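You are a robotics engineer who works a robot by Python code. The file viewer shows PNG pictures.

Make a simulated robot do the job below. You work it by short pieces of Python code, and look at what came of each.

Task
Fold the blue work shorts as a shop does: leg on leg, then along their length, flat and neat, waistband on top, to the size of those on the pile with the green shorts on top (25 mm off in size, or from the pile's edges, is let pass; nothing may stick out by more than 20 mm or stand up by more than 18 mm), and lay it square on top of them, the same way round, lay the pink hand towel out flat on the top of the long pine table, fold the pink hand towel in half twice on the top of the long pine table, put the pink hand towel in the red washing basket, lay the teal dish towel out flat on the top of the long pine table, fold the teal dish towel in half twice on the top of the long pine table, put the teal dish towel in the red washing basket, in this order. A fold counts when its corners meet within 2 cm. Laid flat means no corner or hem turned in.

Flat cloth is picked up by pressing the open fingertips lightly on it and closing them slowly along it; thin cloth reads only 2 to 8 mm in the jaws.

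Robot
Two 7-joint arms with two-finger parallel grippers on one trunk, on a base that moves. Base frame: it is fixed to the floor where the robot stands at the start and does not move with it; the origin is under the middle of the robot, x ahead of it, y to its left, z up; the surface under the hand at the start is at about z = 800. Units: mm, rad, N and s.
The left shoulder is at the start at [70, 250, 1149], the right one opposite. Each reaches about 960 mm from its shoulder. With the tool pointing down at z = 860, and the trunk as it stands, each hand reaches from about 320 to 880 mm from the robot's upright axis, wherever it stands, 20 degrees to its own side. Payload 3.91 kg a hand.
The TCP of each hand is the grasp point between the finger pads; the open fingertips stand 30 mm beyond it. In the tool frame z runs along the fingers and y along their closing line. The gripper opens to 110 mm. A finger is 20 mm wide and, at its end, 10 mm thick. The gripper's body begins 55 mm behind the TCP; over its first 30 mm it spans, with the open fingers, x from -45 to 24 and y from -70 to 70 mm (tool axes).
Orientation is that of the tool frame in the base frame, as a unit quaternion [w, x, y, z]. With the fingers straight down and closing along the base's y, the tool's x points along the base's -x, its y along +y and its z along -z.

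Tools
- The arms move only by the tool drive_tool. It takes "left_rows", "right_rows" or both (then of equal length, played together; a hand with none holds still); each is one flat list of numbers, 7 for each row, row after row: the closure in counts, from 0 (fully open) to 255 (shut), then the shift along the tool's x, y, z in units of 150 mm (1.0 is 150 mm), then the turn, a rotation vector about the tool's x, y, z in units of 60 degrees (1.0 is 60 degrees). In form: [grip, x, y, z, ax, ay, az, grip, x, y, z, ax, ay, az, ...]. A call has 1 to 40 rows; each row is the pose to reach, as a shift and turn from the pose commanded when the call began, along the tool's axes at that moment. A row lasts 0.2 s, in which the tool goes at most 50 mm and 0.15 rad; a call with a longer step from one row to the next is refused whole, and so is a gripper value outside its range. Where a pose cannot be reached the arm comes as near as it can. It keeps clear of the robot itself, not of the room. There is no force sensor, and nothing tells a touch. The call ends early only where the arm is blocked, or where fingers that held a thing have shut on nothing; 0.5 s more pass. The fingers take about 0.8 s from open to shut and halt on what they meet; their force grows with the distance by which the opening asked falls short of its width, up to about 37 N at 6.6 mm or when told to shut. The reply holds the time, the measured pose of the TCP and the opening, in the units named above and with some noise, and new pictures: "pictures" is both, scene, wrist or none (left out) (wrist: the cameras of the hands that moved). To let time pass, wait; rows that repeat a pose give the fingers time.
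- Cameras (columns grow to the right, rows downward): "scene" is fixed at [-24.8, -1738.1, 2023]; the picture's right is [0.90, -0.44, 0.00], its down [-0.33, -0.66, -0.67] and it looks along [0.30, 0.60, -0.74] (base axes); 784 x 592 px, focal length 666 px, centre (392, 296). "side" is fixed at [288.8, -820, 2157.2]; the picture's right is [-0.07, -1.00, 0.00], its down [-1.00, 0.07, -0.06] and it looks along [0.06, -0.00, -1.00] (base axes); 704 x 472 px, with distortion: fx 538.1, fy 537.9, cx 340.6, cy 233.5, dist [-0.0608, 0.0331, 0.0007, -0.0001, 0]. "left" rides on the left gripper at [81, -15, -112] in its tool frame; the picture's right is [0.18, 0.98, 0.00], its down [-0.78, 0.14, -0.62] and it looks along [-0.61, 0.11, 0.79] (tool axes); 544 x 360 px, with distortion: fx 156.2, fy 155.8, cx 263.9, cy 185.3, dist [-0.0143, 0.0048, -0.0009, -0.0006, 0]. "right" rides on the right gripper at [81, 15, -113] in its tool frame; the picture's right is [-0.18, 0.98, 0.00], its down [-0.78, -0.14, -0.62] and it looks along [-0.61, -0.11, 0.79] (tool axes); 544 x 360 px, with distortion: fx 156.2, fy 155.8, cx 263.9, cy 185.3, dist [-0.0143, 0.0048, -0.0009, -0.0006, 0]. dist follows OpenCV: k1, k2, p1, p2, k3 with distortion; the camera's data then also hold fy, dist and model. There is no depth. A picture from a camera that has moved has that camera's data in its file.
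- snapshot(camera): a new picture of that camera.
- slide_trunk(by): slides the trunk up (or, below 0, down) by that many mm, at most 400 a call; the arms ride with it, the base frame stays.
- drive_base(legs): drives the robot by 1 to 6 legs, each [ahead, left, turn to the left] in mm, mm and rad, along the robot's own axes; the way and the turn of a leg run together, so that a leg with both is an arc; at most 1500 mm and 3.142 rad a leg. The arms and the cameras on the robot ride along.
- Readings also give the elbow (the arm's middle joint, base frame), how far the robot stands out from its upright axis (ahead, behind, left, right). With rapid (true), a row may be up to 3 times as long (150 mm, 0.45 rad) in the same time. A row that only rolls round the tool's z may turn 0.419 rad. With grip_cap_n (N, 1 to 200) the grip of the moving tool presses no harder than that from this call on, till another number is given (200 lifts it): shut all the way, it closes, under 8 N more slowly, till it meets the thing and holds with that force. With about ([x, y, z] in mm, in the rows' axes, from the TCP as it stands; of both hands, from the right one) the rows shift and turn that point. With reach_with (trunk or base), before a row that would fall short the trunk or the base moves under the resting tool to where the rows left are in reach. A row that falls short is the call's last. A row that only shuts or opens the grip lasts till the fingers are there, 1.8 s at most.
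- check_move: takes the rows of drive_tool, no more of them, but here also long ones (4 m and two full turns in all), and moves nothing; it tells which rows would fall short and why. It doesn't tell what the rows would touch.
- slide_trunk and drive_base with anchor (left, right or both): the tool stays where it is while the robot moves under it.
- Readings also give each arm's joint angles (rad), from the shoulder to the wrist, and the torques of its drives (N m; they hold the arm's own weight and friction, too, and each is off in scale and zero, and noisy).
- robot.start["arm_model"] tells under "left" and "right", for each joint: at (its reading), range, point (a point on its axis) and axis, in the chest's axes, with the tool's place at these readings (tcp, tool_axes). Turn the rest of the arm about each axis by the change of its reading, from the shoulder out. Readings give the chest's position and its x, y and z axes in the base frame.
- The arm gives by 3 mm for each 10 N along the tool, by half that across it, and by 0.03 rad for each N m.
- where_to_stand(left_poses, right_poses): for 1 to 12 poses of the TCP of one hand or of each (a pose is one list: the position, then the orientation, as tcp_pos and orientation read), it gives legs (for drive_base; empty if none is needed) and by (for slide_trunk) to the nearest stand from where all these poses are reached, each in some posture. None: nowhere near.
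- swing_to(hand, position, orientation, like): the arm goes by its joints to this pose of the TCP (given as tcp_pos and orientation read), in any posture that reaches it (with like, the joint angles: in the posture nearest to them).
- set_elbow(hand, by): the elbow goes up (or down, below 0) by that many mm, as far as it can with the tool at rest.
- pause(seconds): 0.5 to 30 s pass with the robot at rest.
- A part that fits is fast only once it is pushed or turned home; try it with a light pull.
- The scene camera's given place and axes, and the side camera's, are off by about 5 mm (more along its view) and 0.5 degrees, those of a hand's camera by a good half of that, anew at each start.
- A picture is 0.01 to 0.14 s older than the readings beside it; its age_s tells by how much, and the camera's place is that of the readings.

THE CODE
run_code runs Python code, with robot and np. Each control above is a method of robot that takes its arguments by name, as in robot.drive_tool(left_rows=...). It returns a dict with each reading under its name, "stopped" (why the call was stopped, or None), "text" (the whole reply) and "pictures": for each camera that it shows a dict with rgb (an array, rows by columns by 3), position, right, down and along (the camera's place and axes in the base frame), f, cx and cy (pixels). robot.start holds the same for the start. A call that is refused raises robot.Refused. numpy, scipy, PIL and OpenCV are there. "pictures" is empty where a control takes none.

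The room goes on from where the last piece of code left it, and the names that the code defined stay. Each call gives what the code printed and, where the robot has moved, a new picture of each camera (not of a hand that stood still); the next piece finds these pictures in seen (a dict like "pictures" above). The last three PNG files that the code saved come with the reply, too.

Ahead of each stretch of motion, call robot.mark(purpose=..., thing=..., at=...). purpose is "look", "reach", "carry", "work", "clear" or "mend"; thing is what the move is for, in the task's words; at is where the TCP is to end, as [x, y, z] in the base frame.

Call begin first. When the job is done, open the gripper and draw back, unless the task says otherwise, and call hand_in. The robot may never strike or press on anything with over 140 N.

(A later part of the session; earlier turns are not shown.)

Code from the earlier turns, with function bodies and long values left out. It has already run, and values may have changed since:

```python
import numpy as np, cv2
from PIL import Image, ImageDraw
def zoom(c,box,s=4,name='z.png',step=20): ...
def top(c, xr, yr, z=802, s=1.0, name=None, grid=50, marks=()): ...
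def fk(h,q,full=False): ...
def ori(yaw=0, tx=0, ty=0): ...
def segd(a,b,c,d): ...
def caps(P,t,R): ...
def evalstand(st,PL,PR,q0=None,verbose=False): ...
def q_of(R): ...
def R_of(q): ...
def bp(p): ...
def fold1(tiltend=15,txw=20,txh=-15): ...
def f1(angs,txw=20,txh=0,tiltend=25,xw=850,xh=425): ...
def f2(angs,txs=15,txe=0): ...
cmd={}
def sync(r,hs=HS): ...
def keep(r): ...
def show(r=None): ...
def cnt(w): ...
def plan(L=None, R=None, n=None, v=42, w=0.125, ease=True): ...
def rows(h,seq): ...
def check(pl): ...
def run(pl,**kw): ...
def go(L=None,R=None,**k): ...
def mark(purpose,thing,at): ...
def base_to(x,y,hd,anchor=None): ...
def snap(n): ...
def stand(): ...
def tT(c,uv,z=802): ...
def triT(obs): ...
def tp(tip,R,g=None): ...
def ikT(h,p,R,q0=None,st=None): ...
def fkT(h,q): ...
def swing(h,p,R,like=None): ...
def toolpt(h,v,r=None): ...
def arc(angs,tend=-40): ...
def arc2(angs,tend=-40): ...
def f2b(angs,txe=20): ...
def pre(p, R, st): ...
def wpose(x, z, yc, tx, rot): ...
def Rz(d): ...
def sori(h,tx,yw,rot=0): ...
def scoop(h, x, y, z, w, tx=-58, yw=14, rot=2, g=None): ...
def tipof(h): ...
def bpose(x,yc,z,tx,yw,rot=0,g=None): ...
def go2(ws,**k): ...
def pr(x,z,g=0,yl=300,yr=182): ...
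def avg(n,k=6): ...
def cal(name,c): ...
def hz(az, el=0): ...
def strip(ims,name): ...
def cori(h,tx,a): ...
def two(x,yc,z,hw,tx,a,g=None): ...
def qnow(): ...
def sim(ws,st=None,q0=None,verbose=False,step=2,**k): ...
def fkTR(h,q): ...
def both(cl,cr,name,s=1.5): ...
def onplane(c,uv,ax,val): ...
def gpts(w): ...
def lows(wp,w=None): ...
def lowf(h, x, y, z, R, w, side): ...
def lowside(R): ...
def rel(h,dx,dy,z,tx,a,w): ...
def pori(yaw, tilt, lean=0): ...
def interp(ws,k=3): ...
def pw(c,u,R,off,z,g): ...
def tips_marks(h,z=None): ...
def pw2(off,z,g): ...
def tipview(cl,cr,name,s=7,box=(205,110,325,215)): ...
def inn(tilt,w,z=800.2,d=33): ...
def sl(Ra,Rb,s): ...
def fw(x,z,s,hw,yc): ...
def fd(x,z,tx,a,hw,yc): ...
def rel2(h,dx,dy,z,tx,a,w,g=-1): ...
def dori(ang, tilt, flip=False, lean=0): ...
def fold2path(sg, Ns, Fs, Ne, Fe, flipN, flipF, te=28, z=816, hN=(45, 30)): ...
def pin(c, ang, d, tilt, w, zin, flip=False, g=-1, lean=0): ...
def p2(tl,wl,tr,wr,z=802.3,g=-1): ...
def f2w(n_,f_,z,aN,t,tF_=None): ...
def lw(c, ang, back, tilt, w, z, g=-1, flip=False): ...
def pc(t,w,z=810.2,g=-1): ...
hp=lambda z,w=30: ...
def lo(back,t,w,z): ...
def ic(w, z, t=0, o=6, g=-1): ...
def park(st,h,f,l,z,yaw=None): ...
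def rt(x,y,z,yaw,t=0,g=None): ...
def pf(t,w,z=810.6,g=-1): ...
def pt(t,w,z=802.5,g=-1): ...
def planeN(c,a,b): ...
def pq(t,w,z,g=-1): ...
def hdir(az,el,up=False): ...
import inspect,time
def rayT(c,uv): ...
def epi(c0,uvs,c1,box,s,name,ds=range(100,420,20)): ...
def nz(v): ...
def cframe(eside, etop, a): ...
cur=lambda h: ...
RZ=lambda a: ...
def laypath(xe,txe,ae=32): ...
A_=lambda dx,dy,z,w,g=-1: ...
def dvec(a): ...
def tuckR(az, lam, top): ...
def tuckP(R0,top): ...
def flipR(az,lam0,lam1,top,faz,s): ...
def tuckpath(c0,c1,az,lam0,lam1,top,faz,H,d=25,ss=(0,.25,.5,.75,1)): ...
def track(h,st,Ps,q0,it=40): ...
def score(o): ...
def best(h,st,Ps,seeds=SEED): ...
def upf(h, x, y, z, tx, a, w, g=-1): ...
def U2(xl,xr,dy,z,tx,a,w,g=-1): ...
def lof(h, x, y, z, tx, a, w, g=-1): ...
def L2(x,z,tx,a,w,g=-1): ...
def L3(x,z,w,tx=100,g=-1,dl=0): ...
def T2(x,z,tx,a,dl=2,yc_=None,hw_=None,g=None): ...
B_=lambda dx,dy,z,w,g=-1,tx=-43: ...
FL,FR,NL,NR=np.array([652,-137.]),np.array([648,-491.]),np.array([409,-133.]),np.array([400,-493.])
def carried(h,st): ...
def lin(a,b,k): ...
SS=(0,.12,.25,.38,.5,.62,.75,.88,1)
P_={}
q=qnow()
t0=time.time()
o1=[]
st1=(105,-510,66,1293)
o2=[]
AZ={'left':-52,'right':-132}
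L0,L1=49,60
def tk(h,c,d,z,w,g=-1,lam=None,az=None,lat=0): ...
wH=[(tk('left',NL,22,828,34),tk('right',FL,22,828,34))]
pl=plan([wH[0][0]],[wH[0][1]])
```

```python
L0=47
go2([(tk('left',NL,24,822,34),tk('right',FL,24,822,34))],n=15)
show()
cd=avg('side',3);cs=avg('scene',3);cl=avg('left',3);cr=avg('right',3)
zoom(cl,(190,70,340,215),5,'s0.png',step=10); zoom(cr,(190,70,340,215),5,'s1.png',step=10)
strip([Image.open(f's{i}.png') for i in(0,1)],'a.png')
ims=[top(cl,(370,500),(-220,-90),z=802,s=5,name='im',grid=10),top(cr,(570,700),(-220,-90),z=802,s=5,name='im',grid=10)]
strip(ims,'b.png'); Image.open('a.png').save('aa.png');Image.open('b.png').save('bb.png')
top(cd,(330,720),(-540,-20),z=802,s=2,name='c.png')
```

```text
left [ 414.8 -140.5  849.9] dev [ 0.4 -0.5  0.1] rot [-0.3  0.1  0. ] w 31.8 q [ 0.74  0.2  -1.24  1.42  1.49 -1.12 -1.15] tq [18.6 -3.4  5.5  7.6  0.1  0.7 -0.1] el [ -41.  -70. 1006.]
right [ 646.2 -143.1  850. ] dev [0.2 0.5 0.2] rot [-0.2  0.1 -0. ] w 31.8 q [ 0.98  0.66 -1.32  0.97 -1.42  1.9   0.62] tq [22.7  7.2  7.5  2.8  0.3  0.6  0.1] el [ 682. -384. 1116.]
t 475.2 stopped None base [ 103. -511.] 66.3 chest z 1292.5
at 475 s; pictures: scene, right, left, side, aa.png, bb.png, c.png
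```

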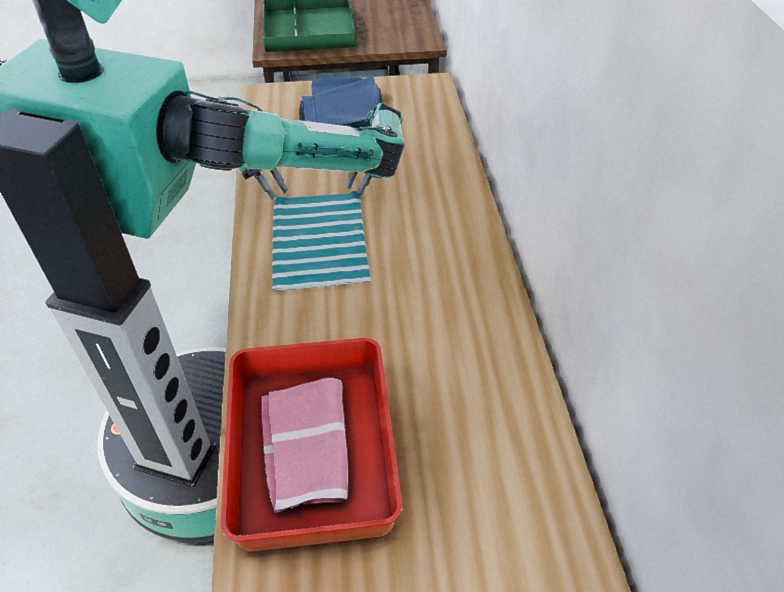

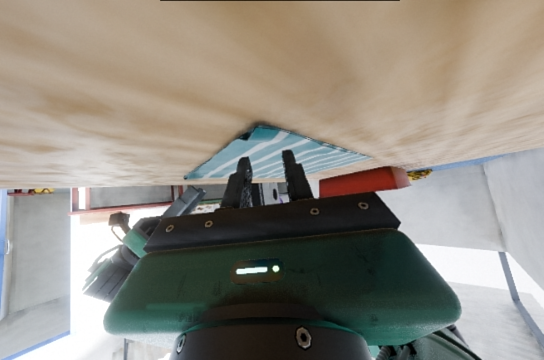

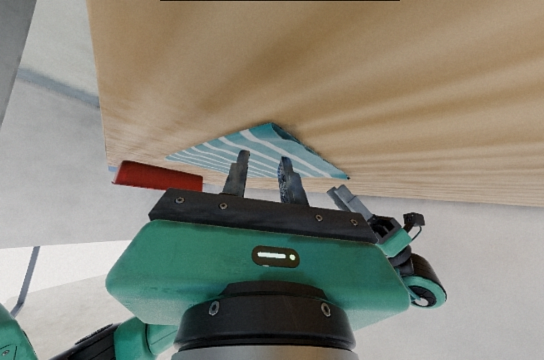

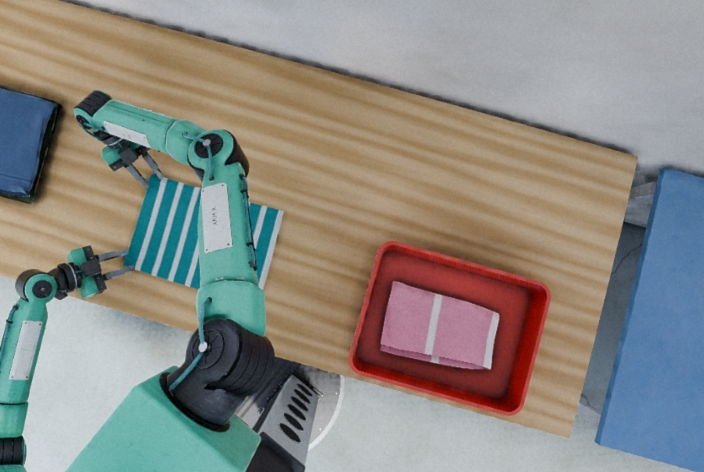

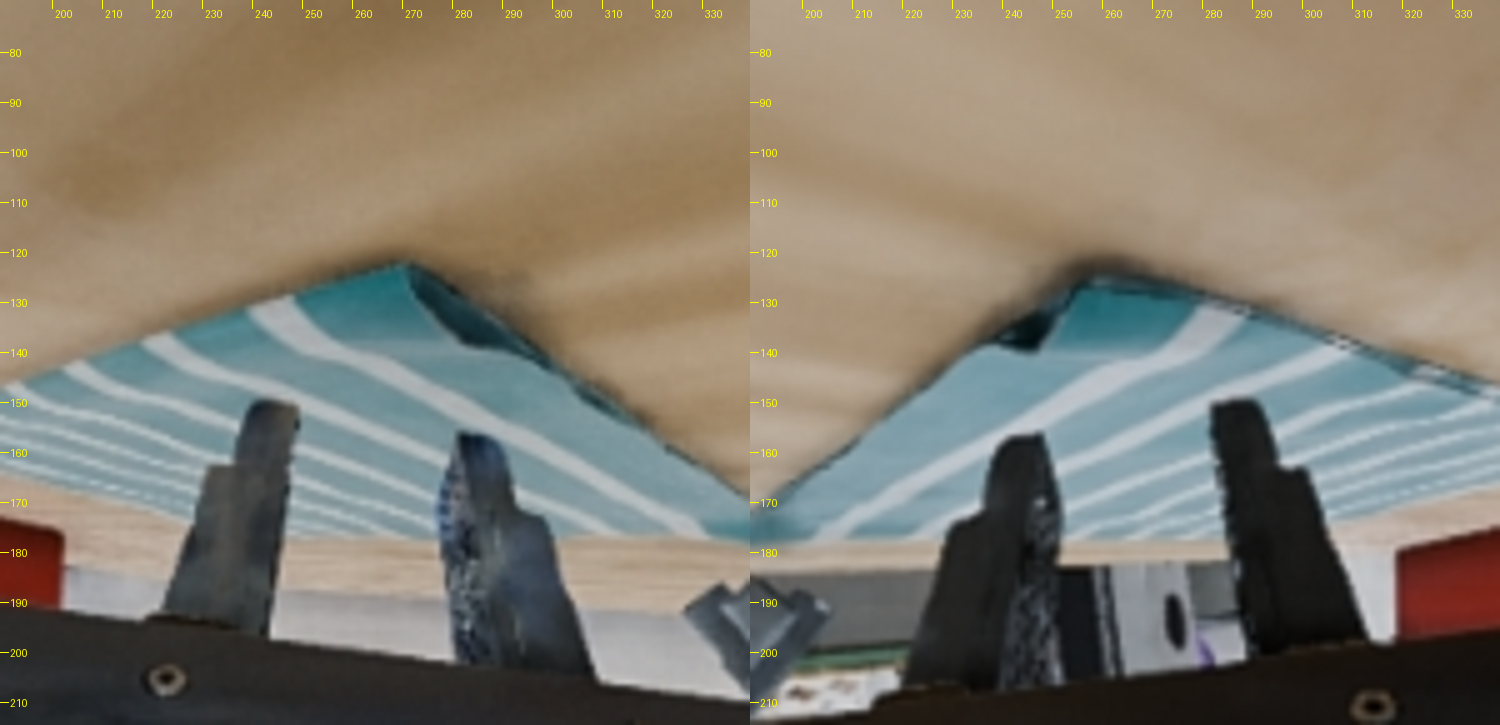

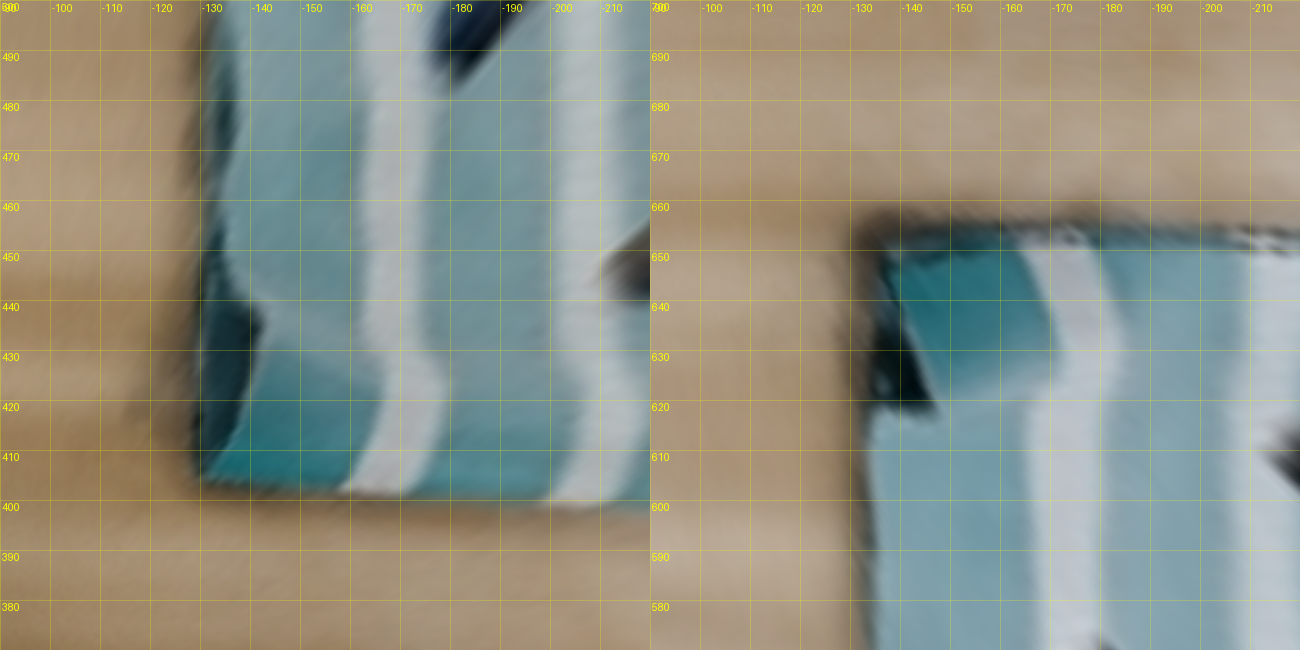

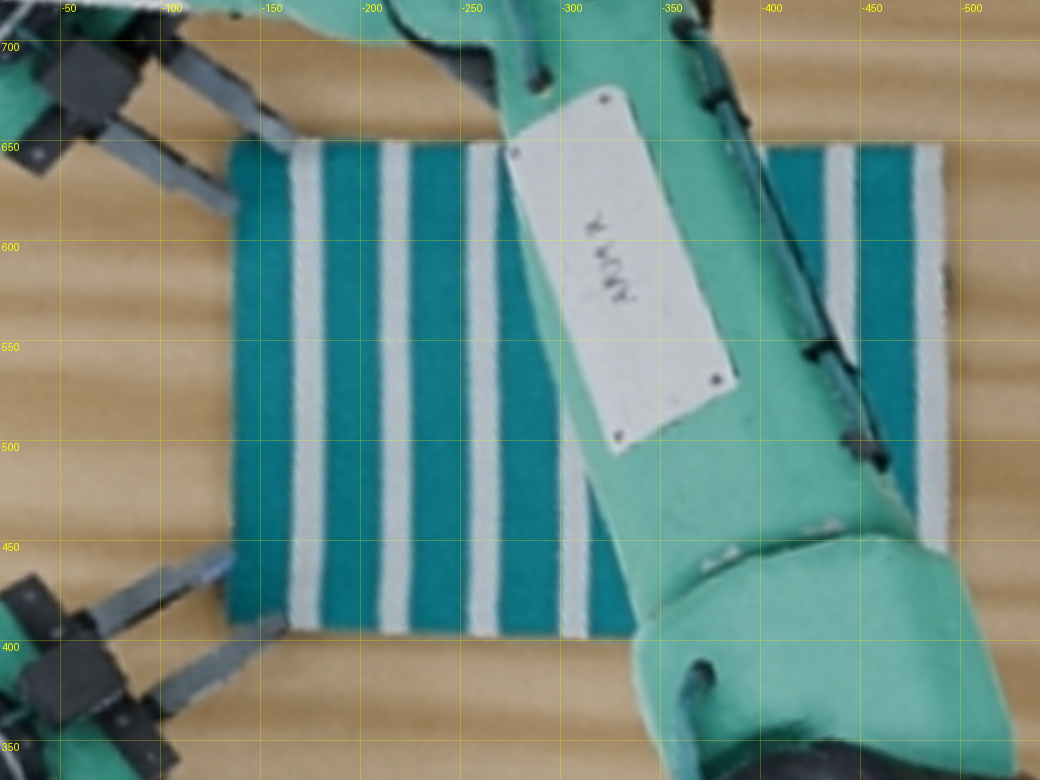

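```python
def K2(z,w,g=-1,d=31): return (tk('left',NL,d,z,w,g,lat=-5),tk('right',FL,d,z,w,g,lat=-1))
go2([K2(808,32,None),K2(799.5,32,None)],n=[2,3])
show()
cl=avg('left',3);cr=avg('right',3); tipview(cl,cr,'a.png',s=7,box=(210,110,320,205))
```

```text
left [ 414.5 -149.1  828.4] dev [-0.4 -0.5  1.1] rot [-0.3 -0.1 -0. ] w 31.8 q [ 0.72  0.18 -1.27  1.39  1.49 -1.09 -1.18] tq [18.  -3.2  5.   6.3  0.   0.4 -0.1] el [ -40.  -76. 1001.]
right [ 640.2 -147.3  829.8] dev [-0.4  0.8  2.5] rot [-0.3  0.2 -0. ] w 31.8 q [ 0.96  0.64 -1.32  0.94 -1.43  1.87  0.6 ] tq [20.8  7.   5.9  2.6 -0.2 -0.1  0. ] el [ 676. -383. 1107.]
t 476.6 stopped None base [ 103. -511.] 66.3 chest z 1293.8
at 477 s; pictures: scene, right, left, side, a.png
```

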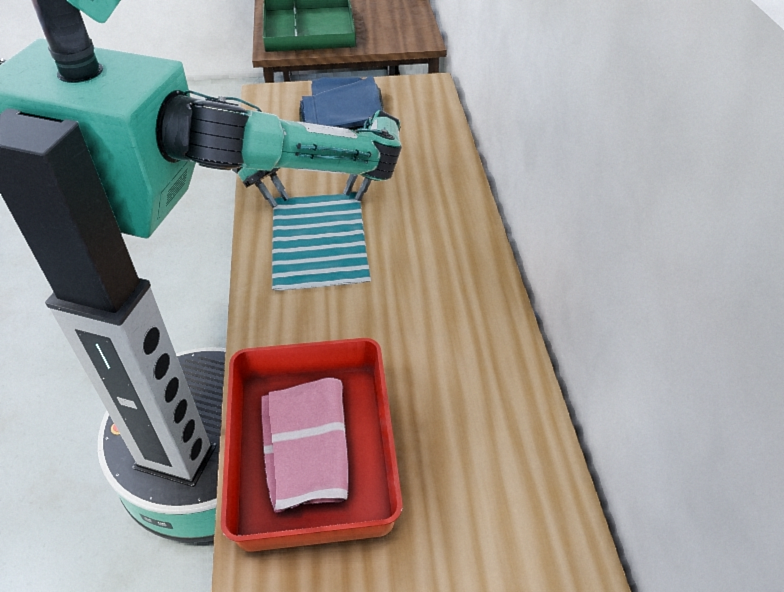

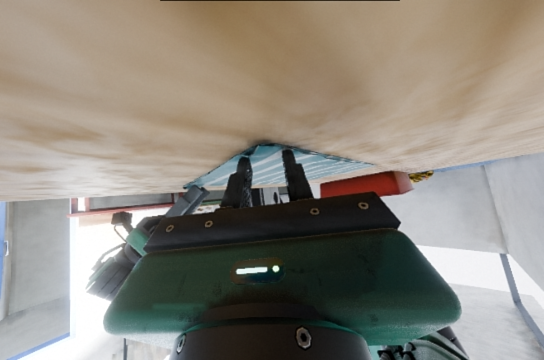

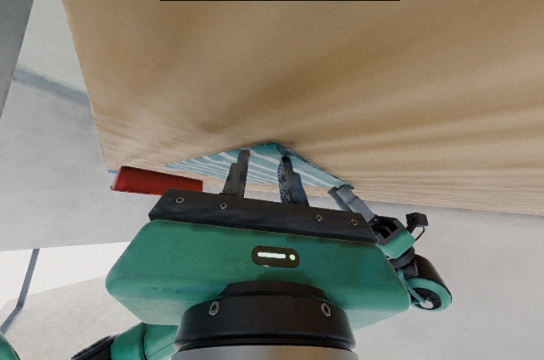

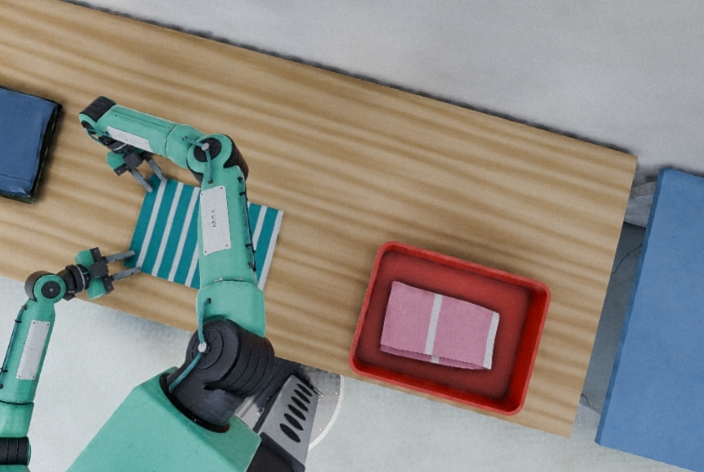

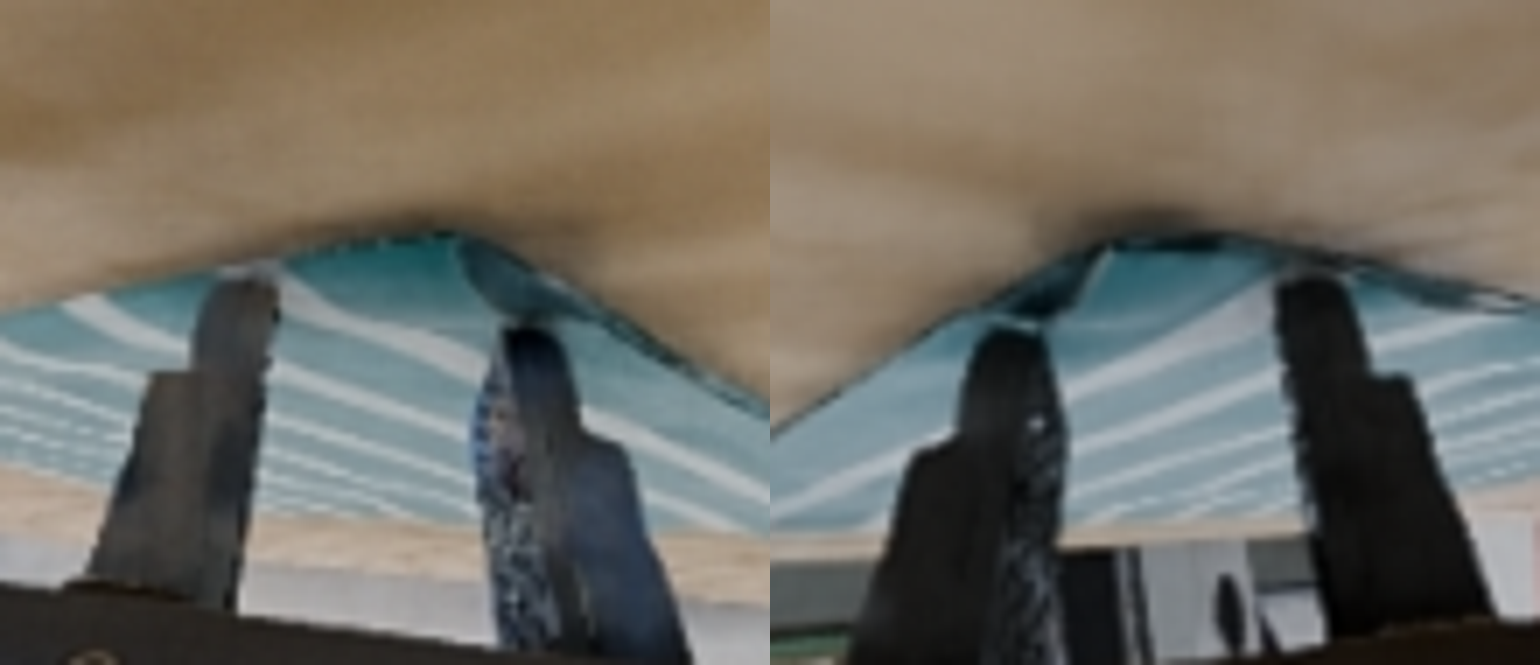

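```python
def K3(w,g=-1,zl=799.0,zr=800.2): return (tk('left',NL,31,zl,w,g,lat=-5),tk('right',FL,31,zr,w,g,lat=-1))
mark('work','teal dish towel',K3(3)[1][0])
go2([K3(28.5),K3(25),K3(21.5),K3(18),K3(14.5)],n=[1,1,1,1,2])
show()
cl=avg('left',3);cr=avg('right',3); tipview(cl,cr,'a.png',s=9,box=(225,120,305,200))
```

```text
left [ 415.2 -148.8  828.6] dev [ 0.4 -0.2  1.8] rot [-0.  -0.1  0.3] w 14.0 q [ 0.72  0.18 -1.27  1.39  1.48 -1.08 -1.18] tq [16.9 -2.4  4.2  6.8 -0.1  0.2 -0. ] el [ -40.  -76. 1000.]
right [ 639.9 -146.8  829.8] dev [-0.7  1.3  1.8] rot [-0.1  0.  -0. ] w 14.0 q [ 0.96  0.64 -1.32  0.95 -1.43  1.87  0.61] tq [21.   7.6  5.9  2.7 -0.2  0.   0. ] el [ 676. -382. 1107.]
t 479.3 stopped None base [ 103. -511.] 66.3 chest z 1293.7
at 479 s; pictures: scene, right, left, side, a.png
```

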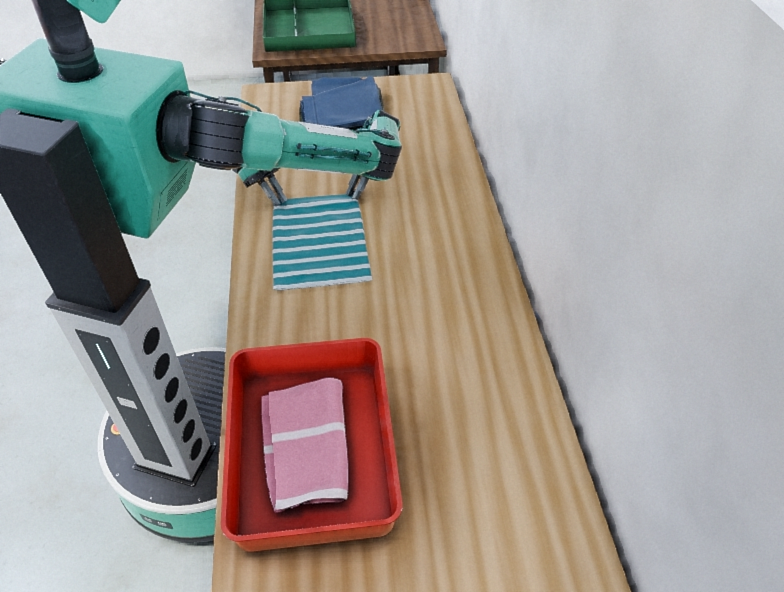

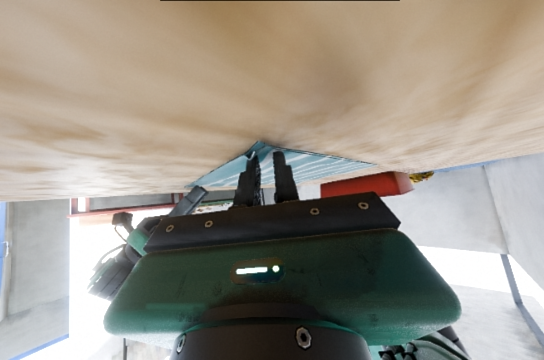

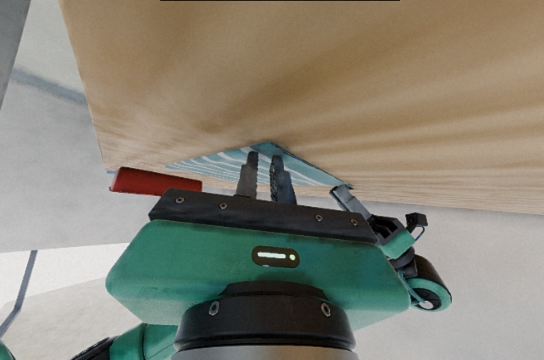

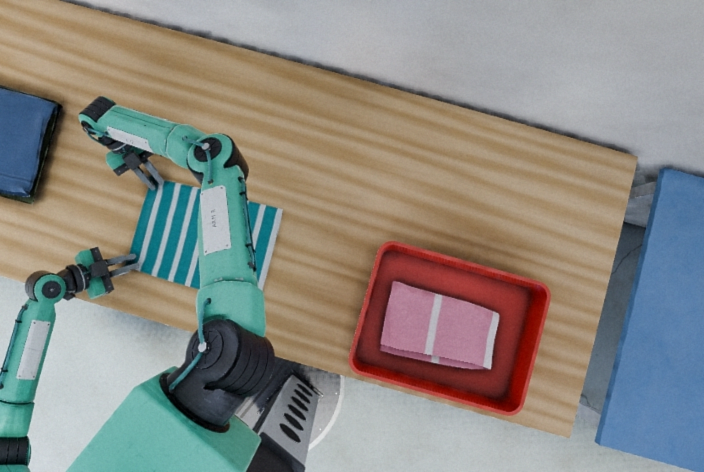

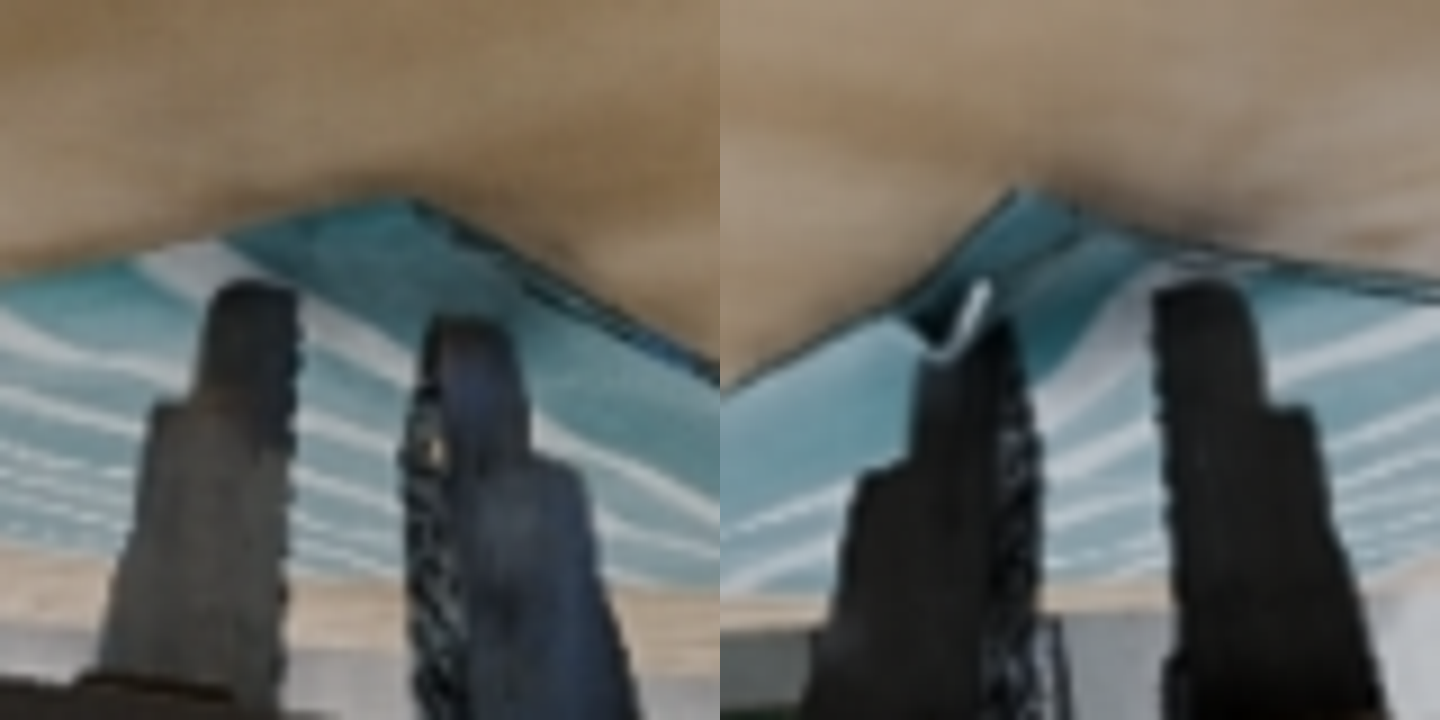

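```python
cd=avg('side',6);cs=avg('scene',6)
top(cd,(370,700),(-540,-60),z=802,s=2.4,name='a.png')
zoom(cs,(255,170,385,300),7,'b.png')
cl=avg('left',5);cr=avg('right',5)
zoom(cr,(170,120,380,215),7,'c.png')
```

```text
at 479 s; pictures: a.png, b.png, c.png
```

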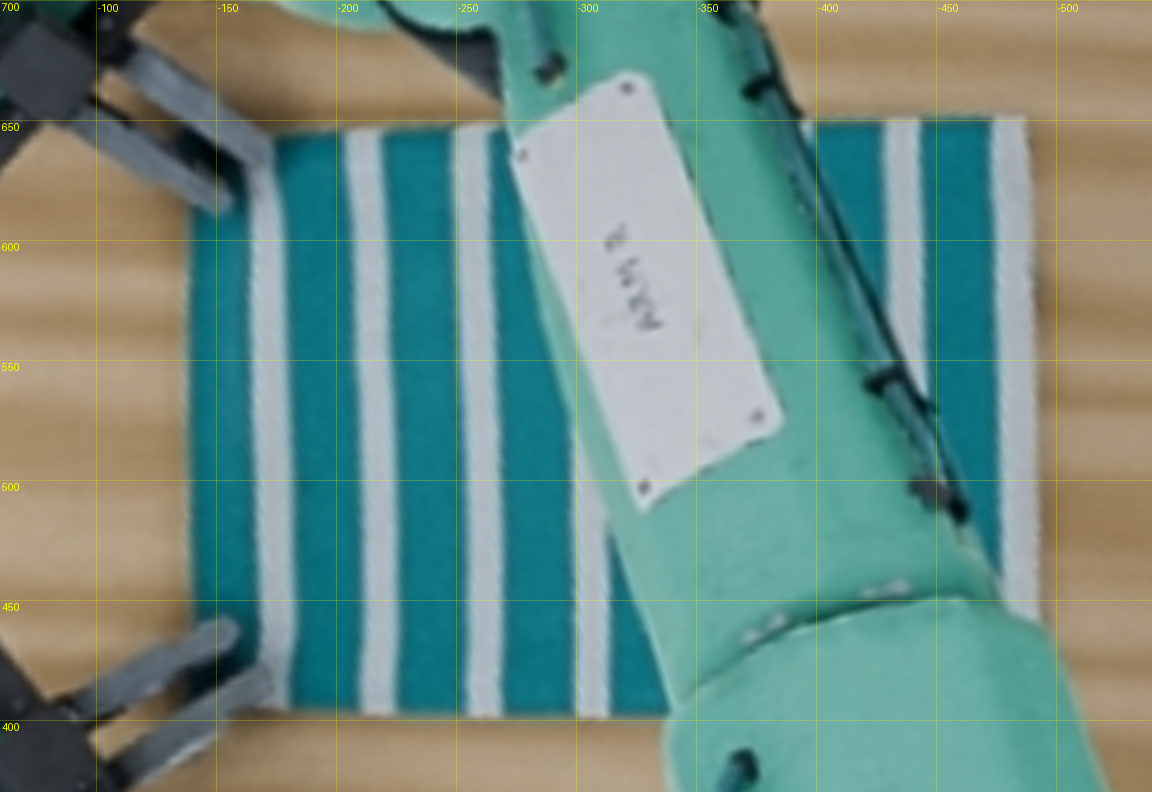

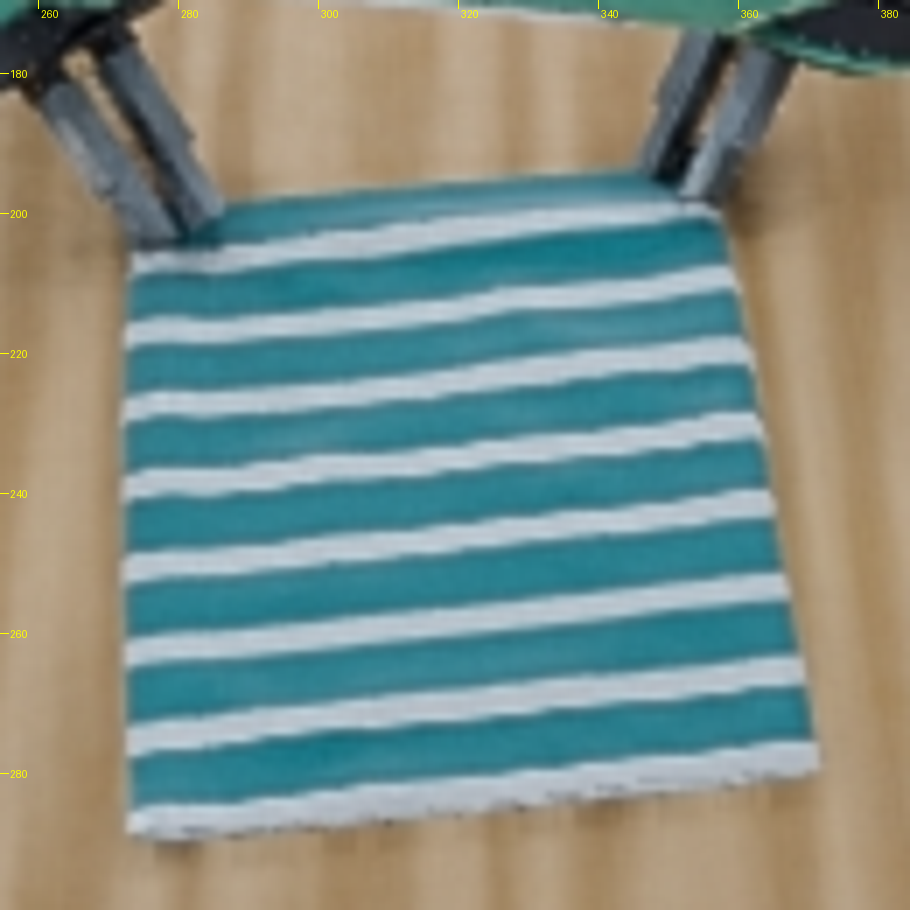

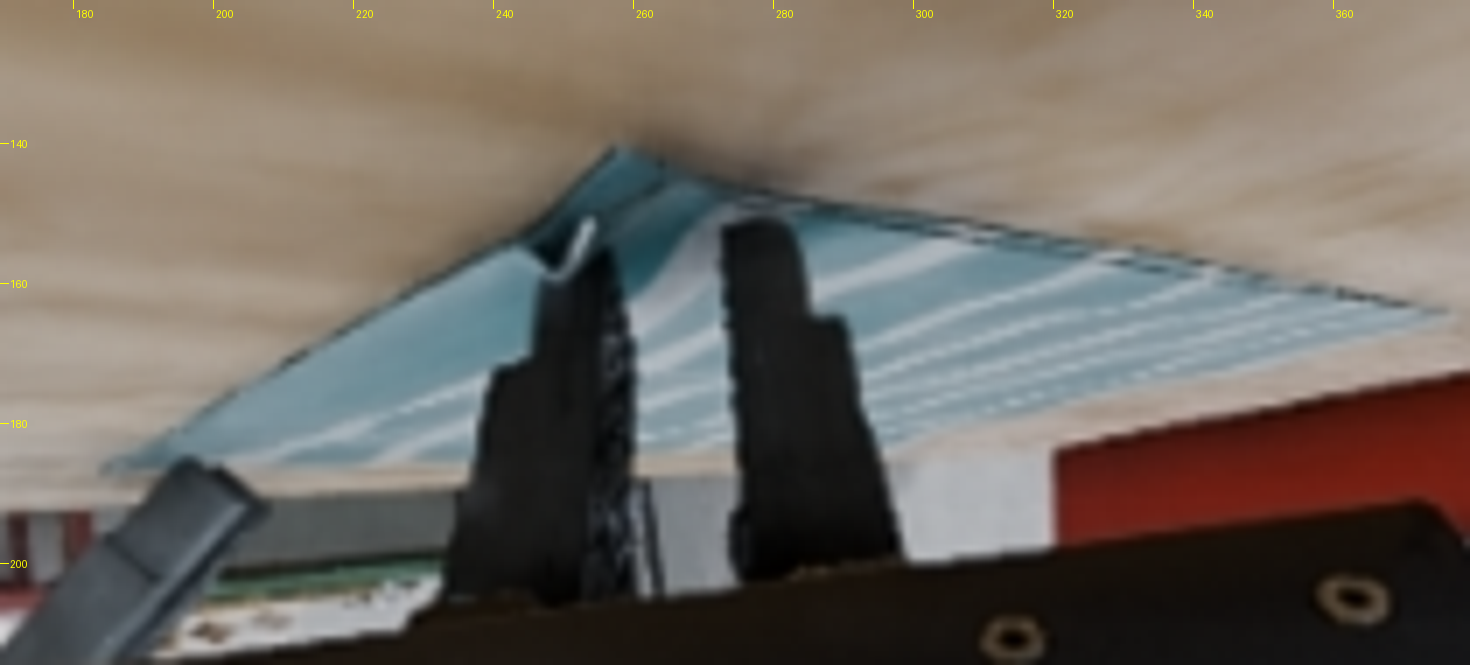

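```python
def sori2(h,tx,a):
    # fold direction -Y'; right hand at the far end, left at the near end; camera outward
    return RZ(-90)@cori('left' if h=='right' else 'right',tx,a)
print(np.round(sori2('right',43,28).T,2),np.round(sori2('left',43,28).T,2))
def sfin(h,x,y,z,tx,a,w,g=-1):
    R=sori2(h,tx,a); p,R,_=lowf(h,x,y,z,R,w,lowside(R)); return (p,R,w if g==-1 else g)
mark('mend','teal dish towel',K3(32,zl=815,zr=815)[1][0])
go2([K3(21),K3(27),K3(32),K3(32,zl=806,zr=808),K3(36,zl=822,zr=826)],n=[1,1,1,1,2])
show()
cl=avg('left',3);cr=avg('right',3);cd=avg('side',4); tipview(cl,cr,'a.png',s=5,box=(190,90,340,205))
top(cd,(370,700),(-540,-60),z=802,s=2.4,name='b.png')
```

```text
[[ 0.88 -0.32 -0.34]
 [ 0.   -0.73  0.68]
 [-0.47 -0.6  -0.65]] [[-0.88 -0.32 -0.34]
 [ 0.    0.73 -0.68]
 [ 0.47 -0.6  -0.65]]
left [ 414.4 -148.9  850. ] dev [-0.4 -0.3  0.2] rot [-0.1 -0.1  0.1] w 35.7 q [ 0.74  0.2  -1.26  1.44  1.48 -1.1  -1.13] tq [18.8 -3.8  5.6  7.3  0.3  0.7 -0.2] el [ -43.  -70. 1006.]
right [ 640.5 -148.2  854.3] dev [-0.2 -0.   0.5] rot [-0.   0.1 -0.1] w 35.7 q [ 1.    0.69 -1.36  1.03 -1.38  1.87  0.65] tq [21.7  7.3  7.7  3.   0.4  0.5  0. ] el [ 689. -390. 1123.]
t 481.5 stopped None base [ 103. -511.] 66.3 chest z 1293.0
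at 482 s; pictures: scene, right, left, side, a.png, b.png
```

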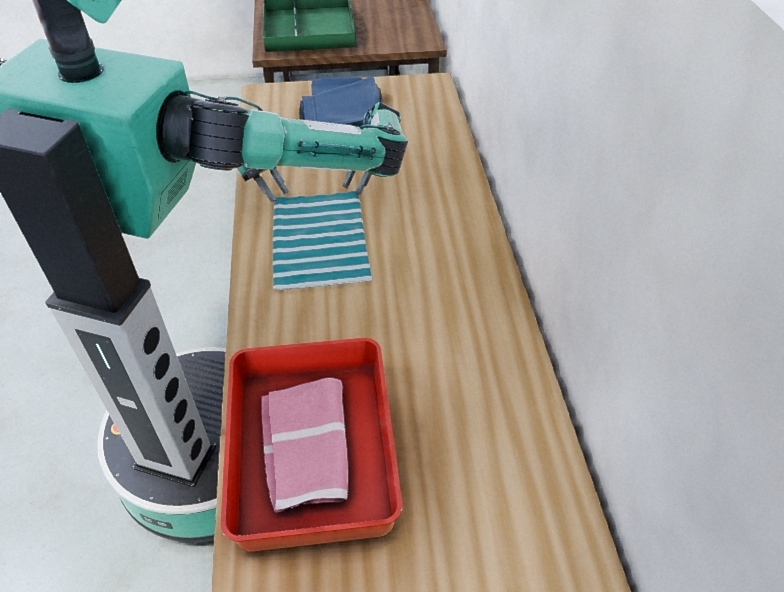

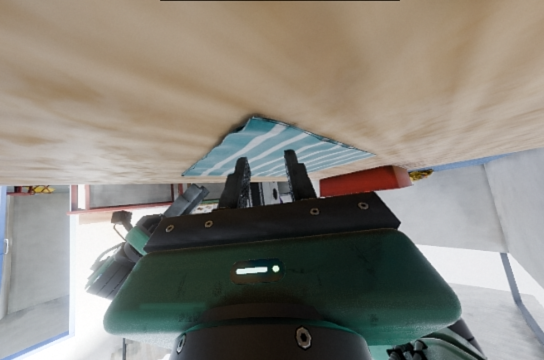

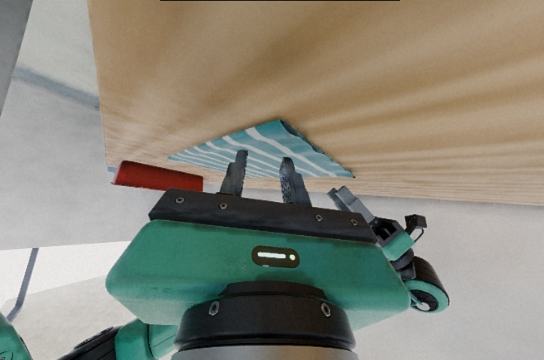

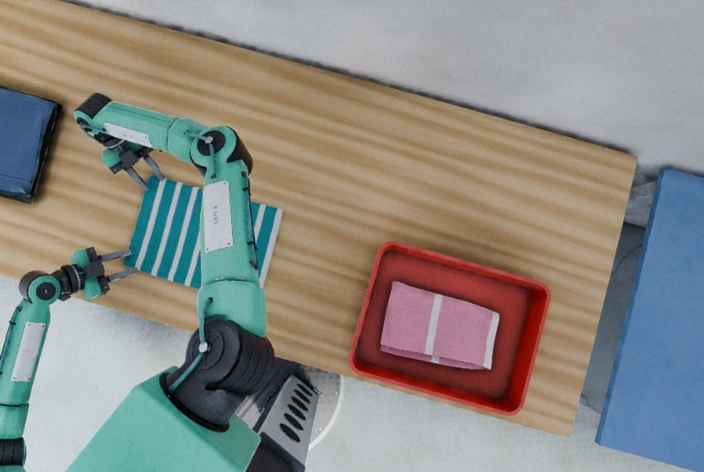

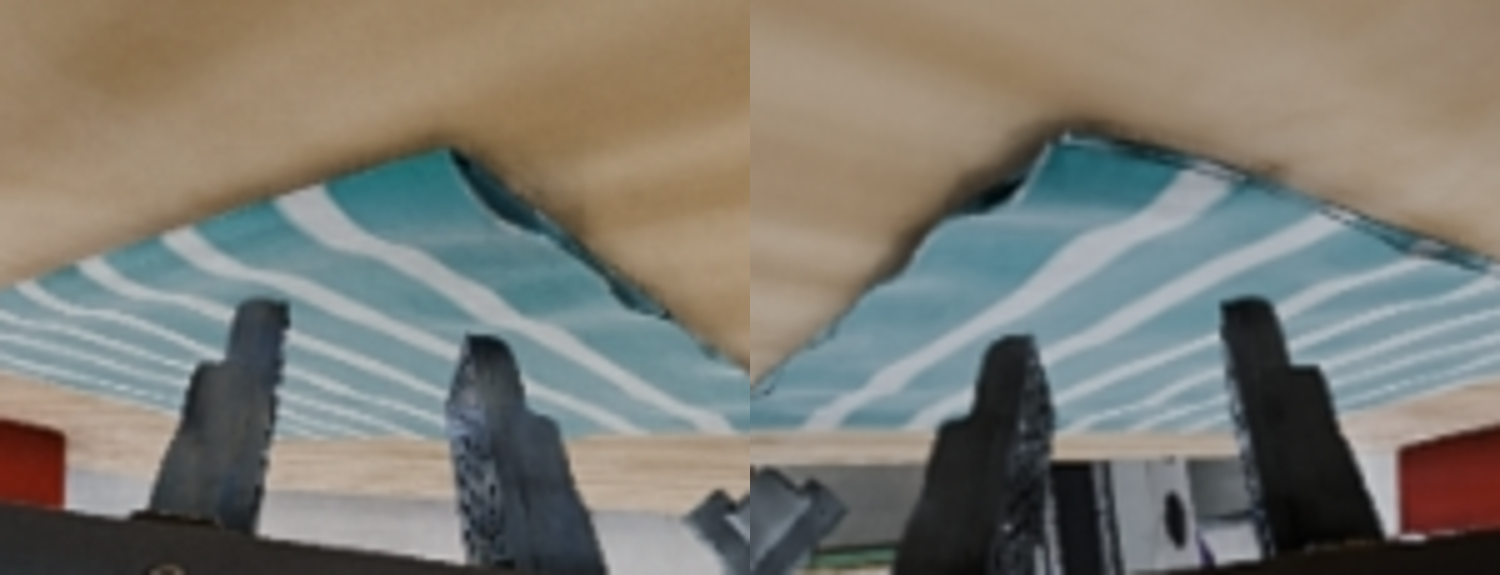

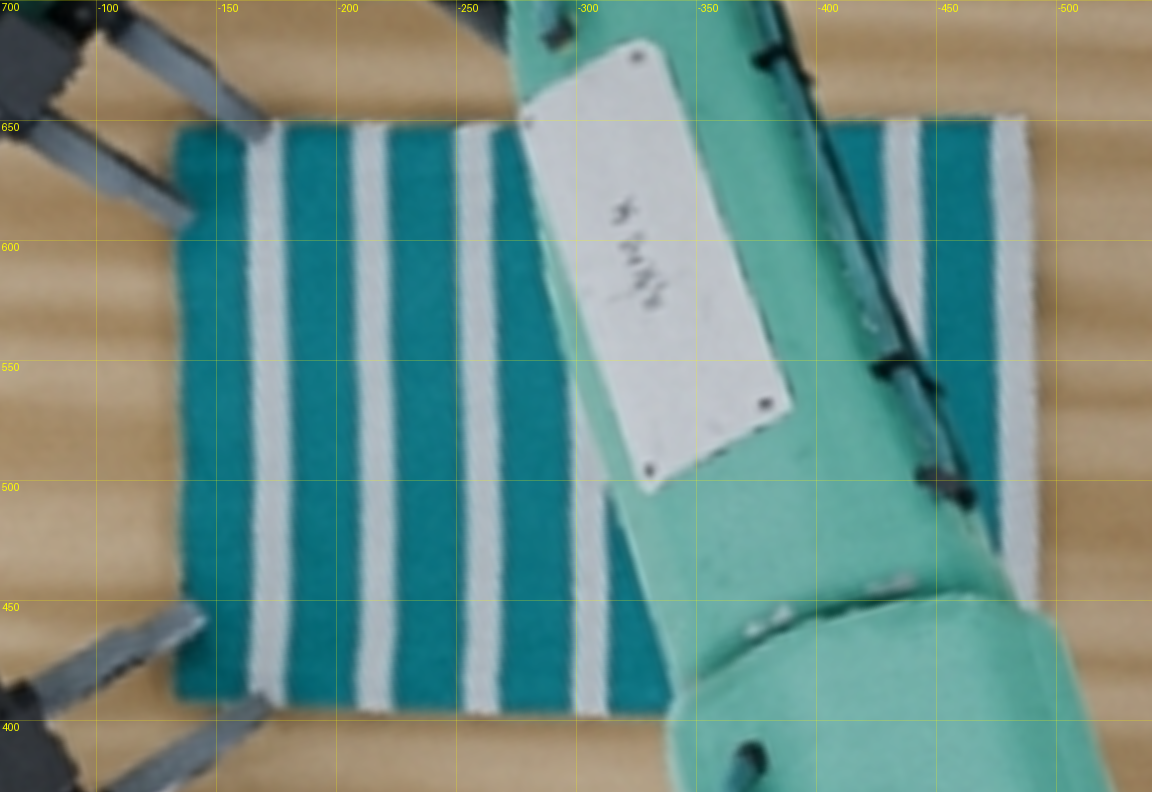

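```python
print(tT(cl,(279.5,120.2),800.7),tT(cr,(252,116.5),800.7))
NL=np.array([408,-131.]);FL=np.array([649,-132.])
def HP(w,z=799.6,t=0,g=-1,d=74): return pin(NL,135,d,t,w,z,g=g)
wR0=sfin('right',560,-95,812,43,28,36)
Lup=tp((470,-192,842),dori(135,-25),None)
ws=[(HP(58,830),sfin('right',600,-105,835,43,28,36)),(HP(58),wR0),(HP(6),wR0),(Lup,wR0),(Lup,sfin('right',545,-156,801,43,28,36)),(Lup,sfin('right',632,-150,801,43,28,24))]
print(sim(ws,verbose=True,step=3))
def boxpts(wp,w):
    G=gpts(w); return [wp[0]+g@wp[1].T for g in G]
def dense(wp,w):
    P=[np.array([x,y,z]) for x in np.linspace(-45,24,5) for y in np.linspace(-70,70,7) for z in np.linspace(-55,-130,5)]
    P+=[np.array([x,s*(w/2+t),z]) for s in(-1,1) for x in(-10,10) for t in(0,12) for z in np.linspace(30,-55,8)]
    P+=[np.array([81+a,b,-112+c]) for a in(-22,22) for b in(-35,35) for c in(-22,22)]
    return wp[0]+np.array(P)@wp[1].T
from scipy.spatial.distance import cdist
for a,b in ws: print(round(cdist(dense(a,a[2] or 5),dense(b,b[2])).min()),end=' ')
print(np.round(dori(135,-25)[:,2],2))
```

```text
[ 408.00876756 -132.71472566  800.7       ] [ 645.69492153 -135.17952028  800.7       ]
 l e0 [ 0.76  0.19 -1.29  1.47  1.35 -1.06 -0.82] el[ -39.  -71. 1011.] r e0 [ 1.21  0.66 -1.78  0.97 -1.1   1.74  0.7 ] el[ 689. -362. 1174.] 152
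 l e0 [ 0.78  0.17 -1.33  1.54  1.12 -1.09 -0.3 ] el[ -29.  -69. 1016.] r e0 [ 1.23  0.64 -1.81  0.96 -1.09  1.75  0.91] el[ 688. -356. 1180.] 166
 l e0 [ 0.81  0.11 -1.37  1.56  0.95 -1.2   0.15] el[  -6.  -69. 1023.] r e0 [ 1.25  0.62 -1.83  0.94 -1.07  1.77  1.1 ] el[ 683. -345. 1183.] 177
 l e0 [ 0.91  0.05 -1.48  1.52  0.92 -1.31  0.58] el[  28.  -57. 1050.] r e0 [ 1.26  0.58 -1.85  0.9  -1.05  1.79  1.3 ] el[ 674. -332. 1183.] 165
 l e0 [ 1.01 -0.03 -1.58  1.44  1.   -1.41  0.94] el[  66.  -52. 1082.] r e0 [ 1.26  0.53 -1.87  0.84 -1.03  1.81  1.49] el[ 662. -316. 1181.] 151
 l e0 [ 0.98 -0.1  -1.6   1.32  0.99 -1.46  1.09] el[  85.  -71. 1072.] r e0 [ 1.22  0.44 -1.86  0.81 -1.02  1.77  1.66] el[ 636. -295. 1163.] 112
 l e0 [ 0.94 -0.04 -1.5   1.39  1.08 -1.31  1.03] el[  63.  -67. 1060.] r e0 [ 1.22  0.44 -1.86  0.81 -1.02  1.77  1.66] el[ 636. -295. 1163.] 109
 l e0 [ 0.91  0.02 -1.44  1.44  1.15 -1.22  0.96] el[  39.  -63. 1049.] r e0 [ 1.2   0.61 -1.84  1.11 -1.06  1.66  1.77] el[ 677. -347. 1166.] 69
 l e0 [ 0.91  0.02 -1.44  1.44  1.15 -1.22  0.96] el[  39.  -63. 1050.] r e0 [ 1.19  0.55 -1.85  0.79 -1.08  1.79  1.53] el[ 664. -332. 1159.] 154
(0, 69, np.float64(0.2), 214)
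89 65 65 88 35 117 [ 0.3  -0.3  -0.91]
at 482 s; pictures: none, as the robot has not moved
```

```python
NL=np.array([408,-132.5]);FL=np.array([647,-134.])
wR0=sfin('right',575,-98,812,43,28,36)
mark('reach','teal dish towel',HP(58)[0])
go2([(HP(58,824),sfin('right',590,-103,828,43,28,36)),(HP(58,799.8),wR0)],n=[15,5])
show()
cl=avg('left',3);cr=avg('right',3); tipview(cl,cr,'a.png',s=4,box=(170,70,360,215))
```

```text
left [ 440.  -165.   831.4] dev [ 0.2 -0.7  1.6] rot [ 0.   0.2 -0.2] w 57.0 q [ 0.74 -0.11 -1.32  1.36  0.68 -1.66  0.94] tq [16.  -8.2  3.9  6.7 -0.2  0.5 -0.1] el [  70. -122. 1006.]
right [589.6 -93.1 854.7] dev [ 0.5 -0.   0.8] rot [-0. -0. -0.] w 35.7 q [ 1.09  0.5  -1.5   0.86 -1.3   1.89  1.72] tq [23.8  4.2  6.2  2.6  0.2  0.5  0. ] el [ 648. -321. 1128.]
t 486.0 stopped None base [ 103. -511.] 66.3 chest z 1293.9
at 486 s; pictures: scene, right, left, side, a.png
```

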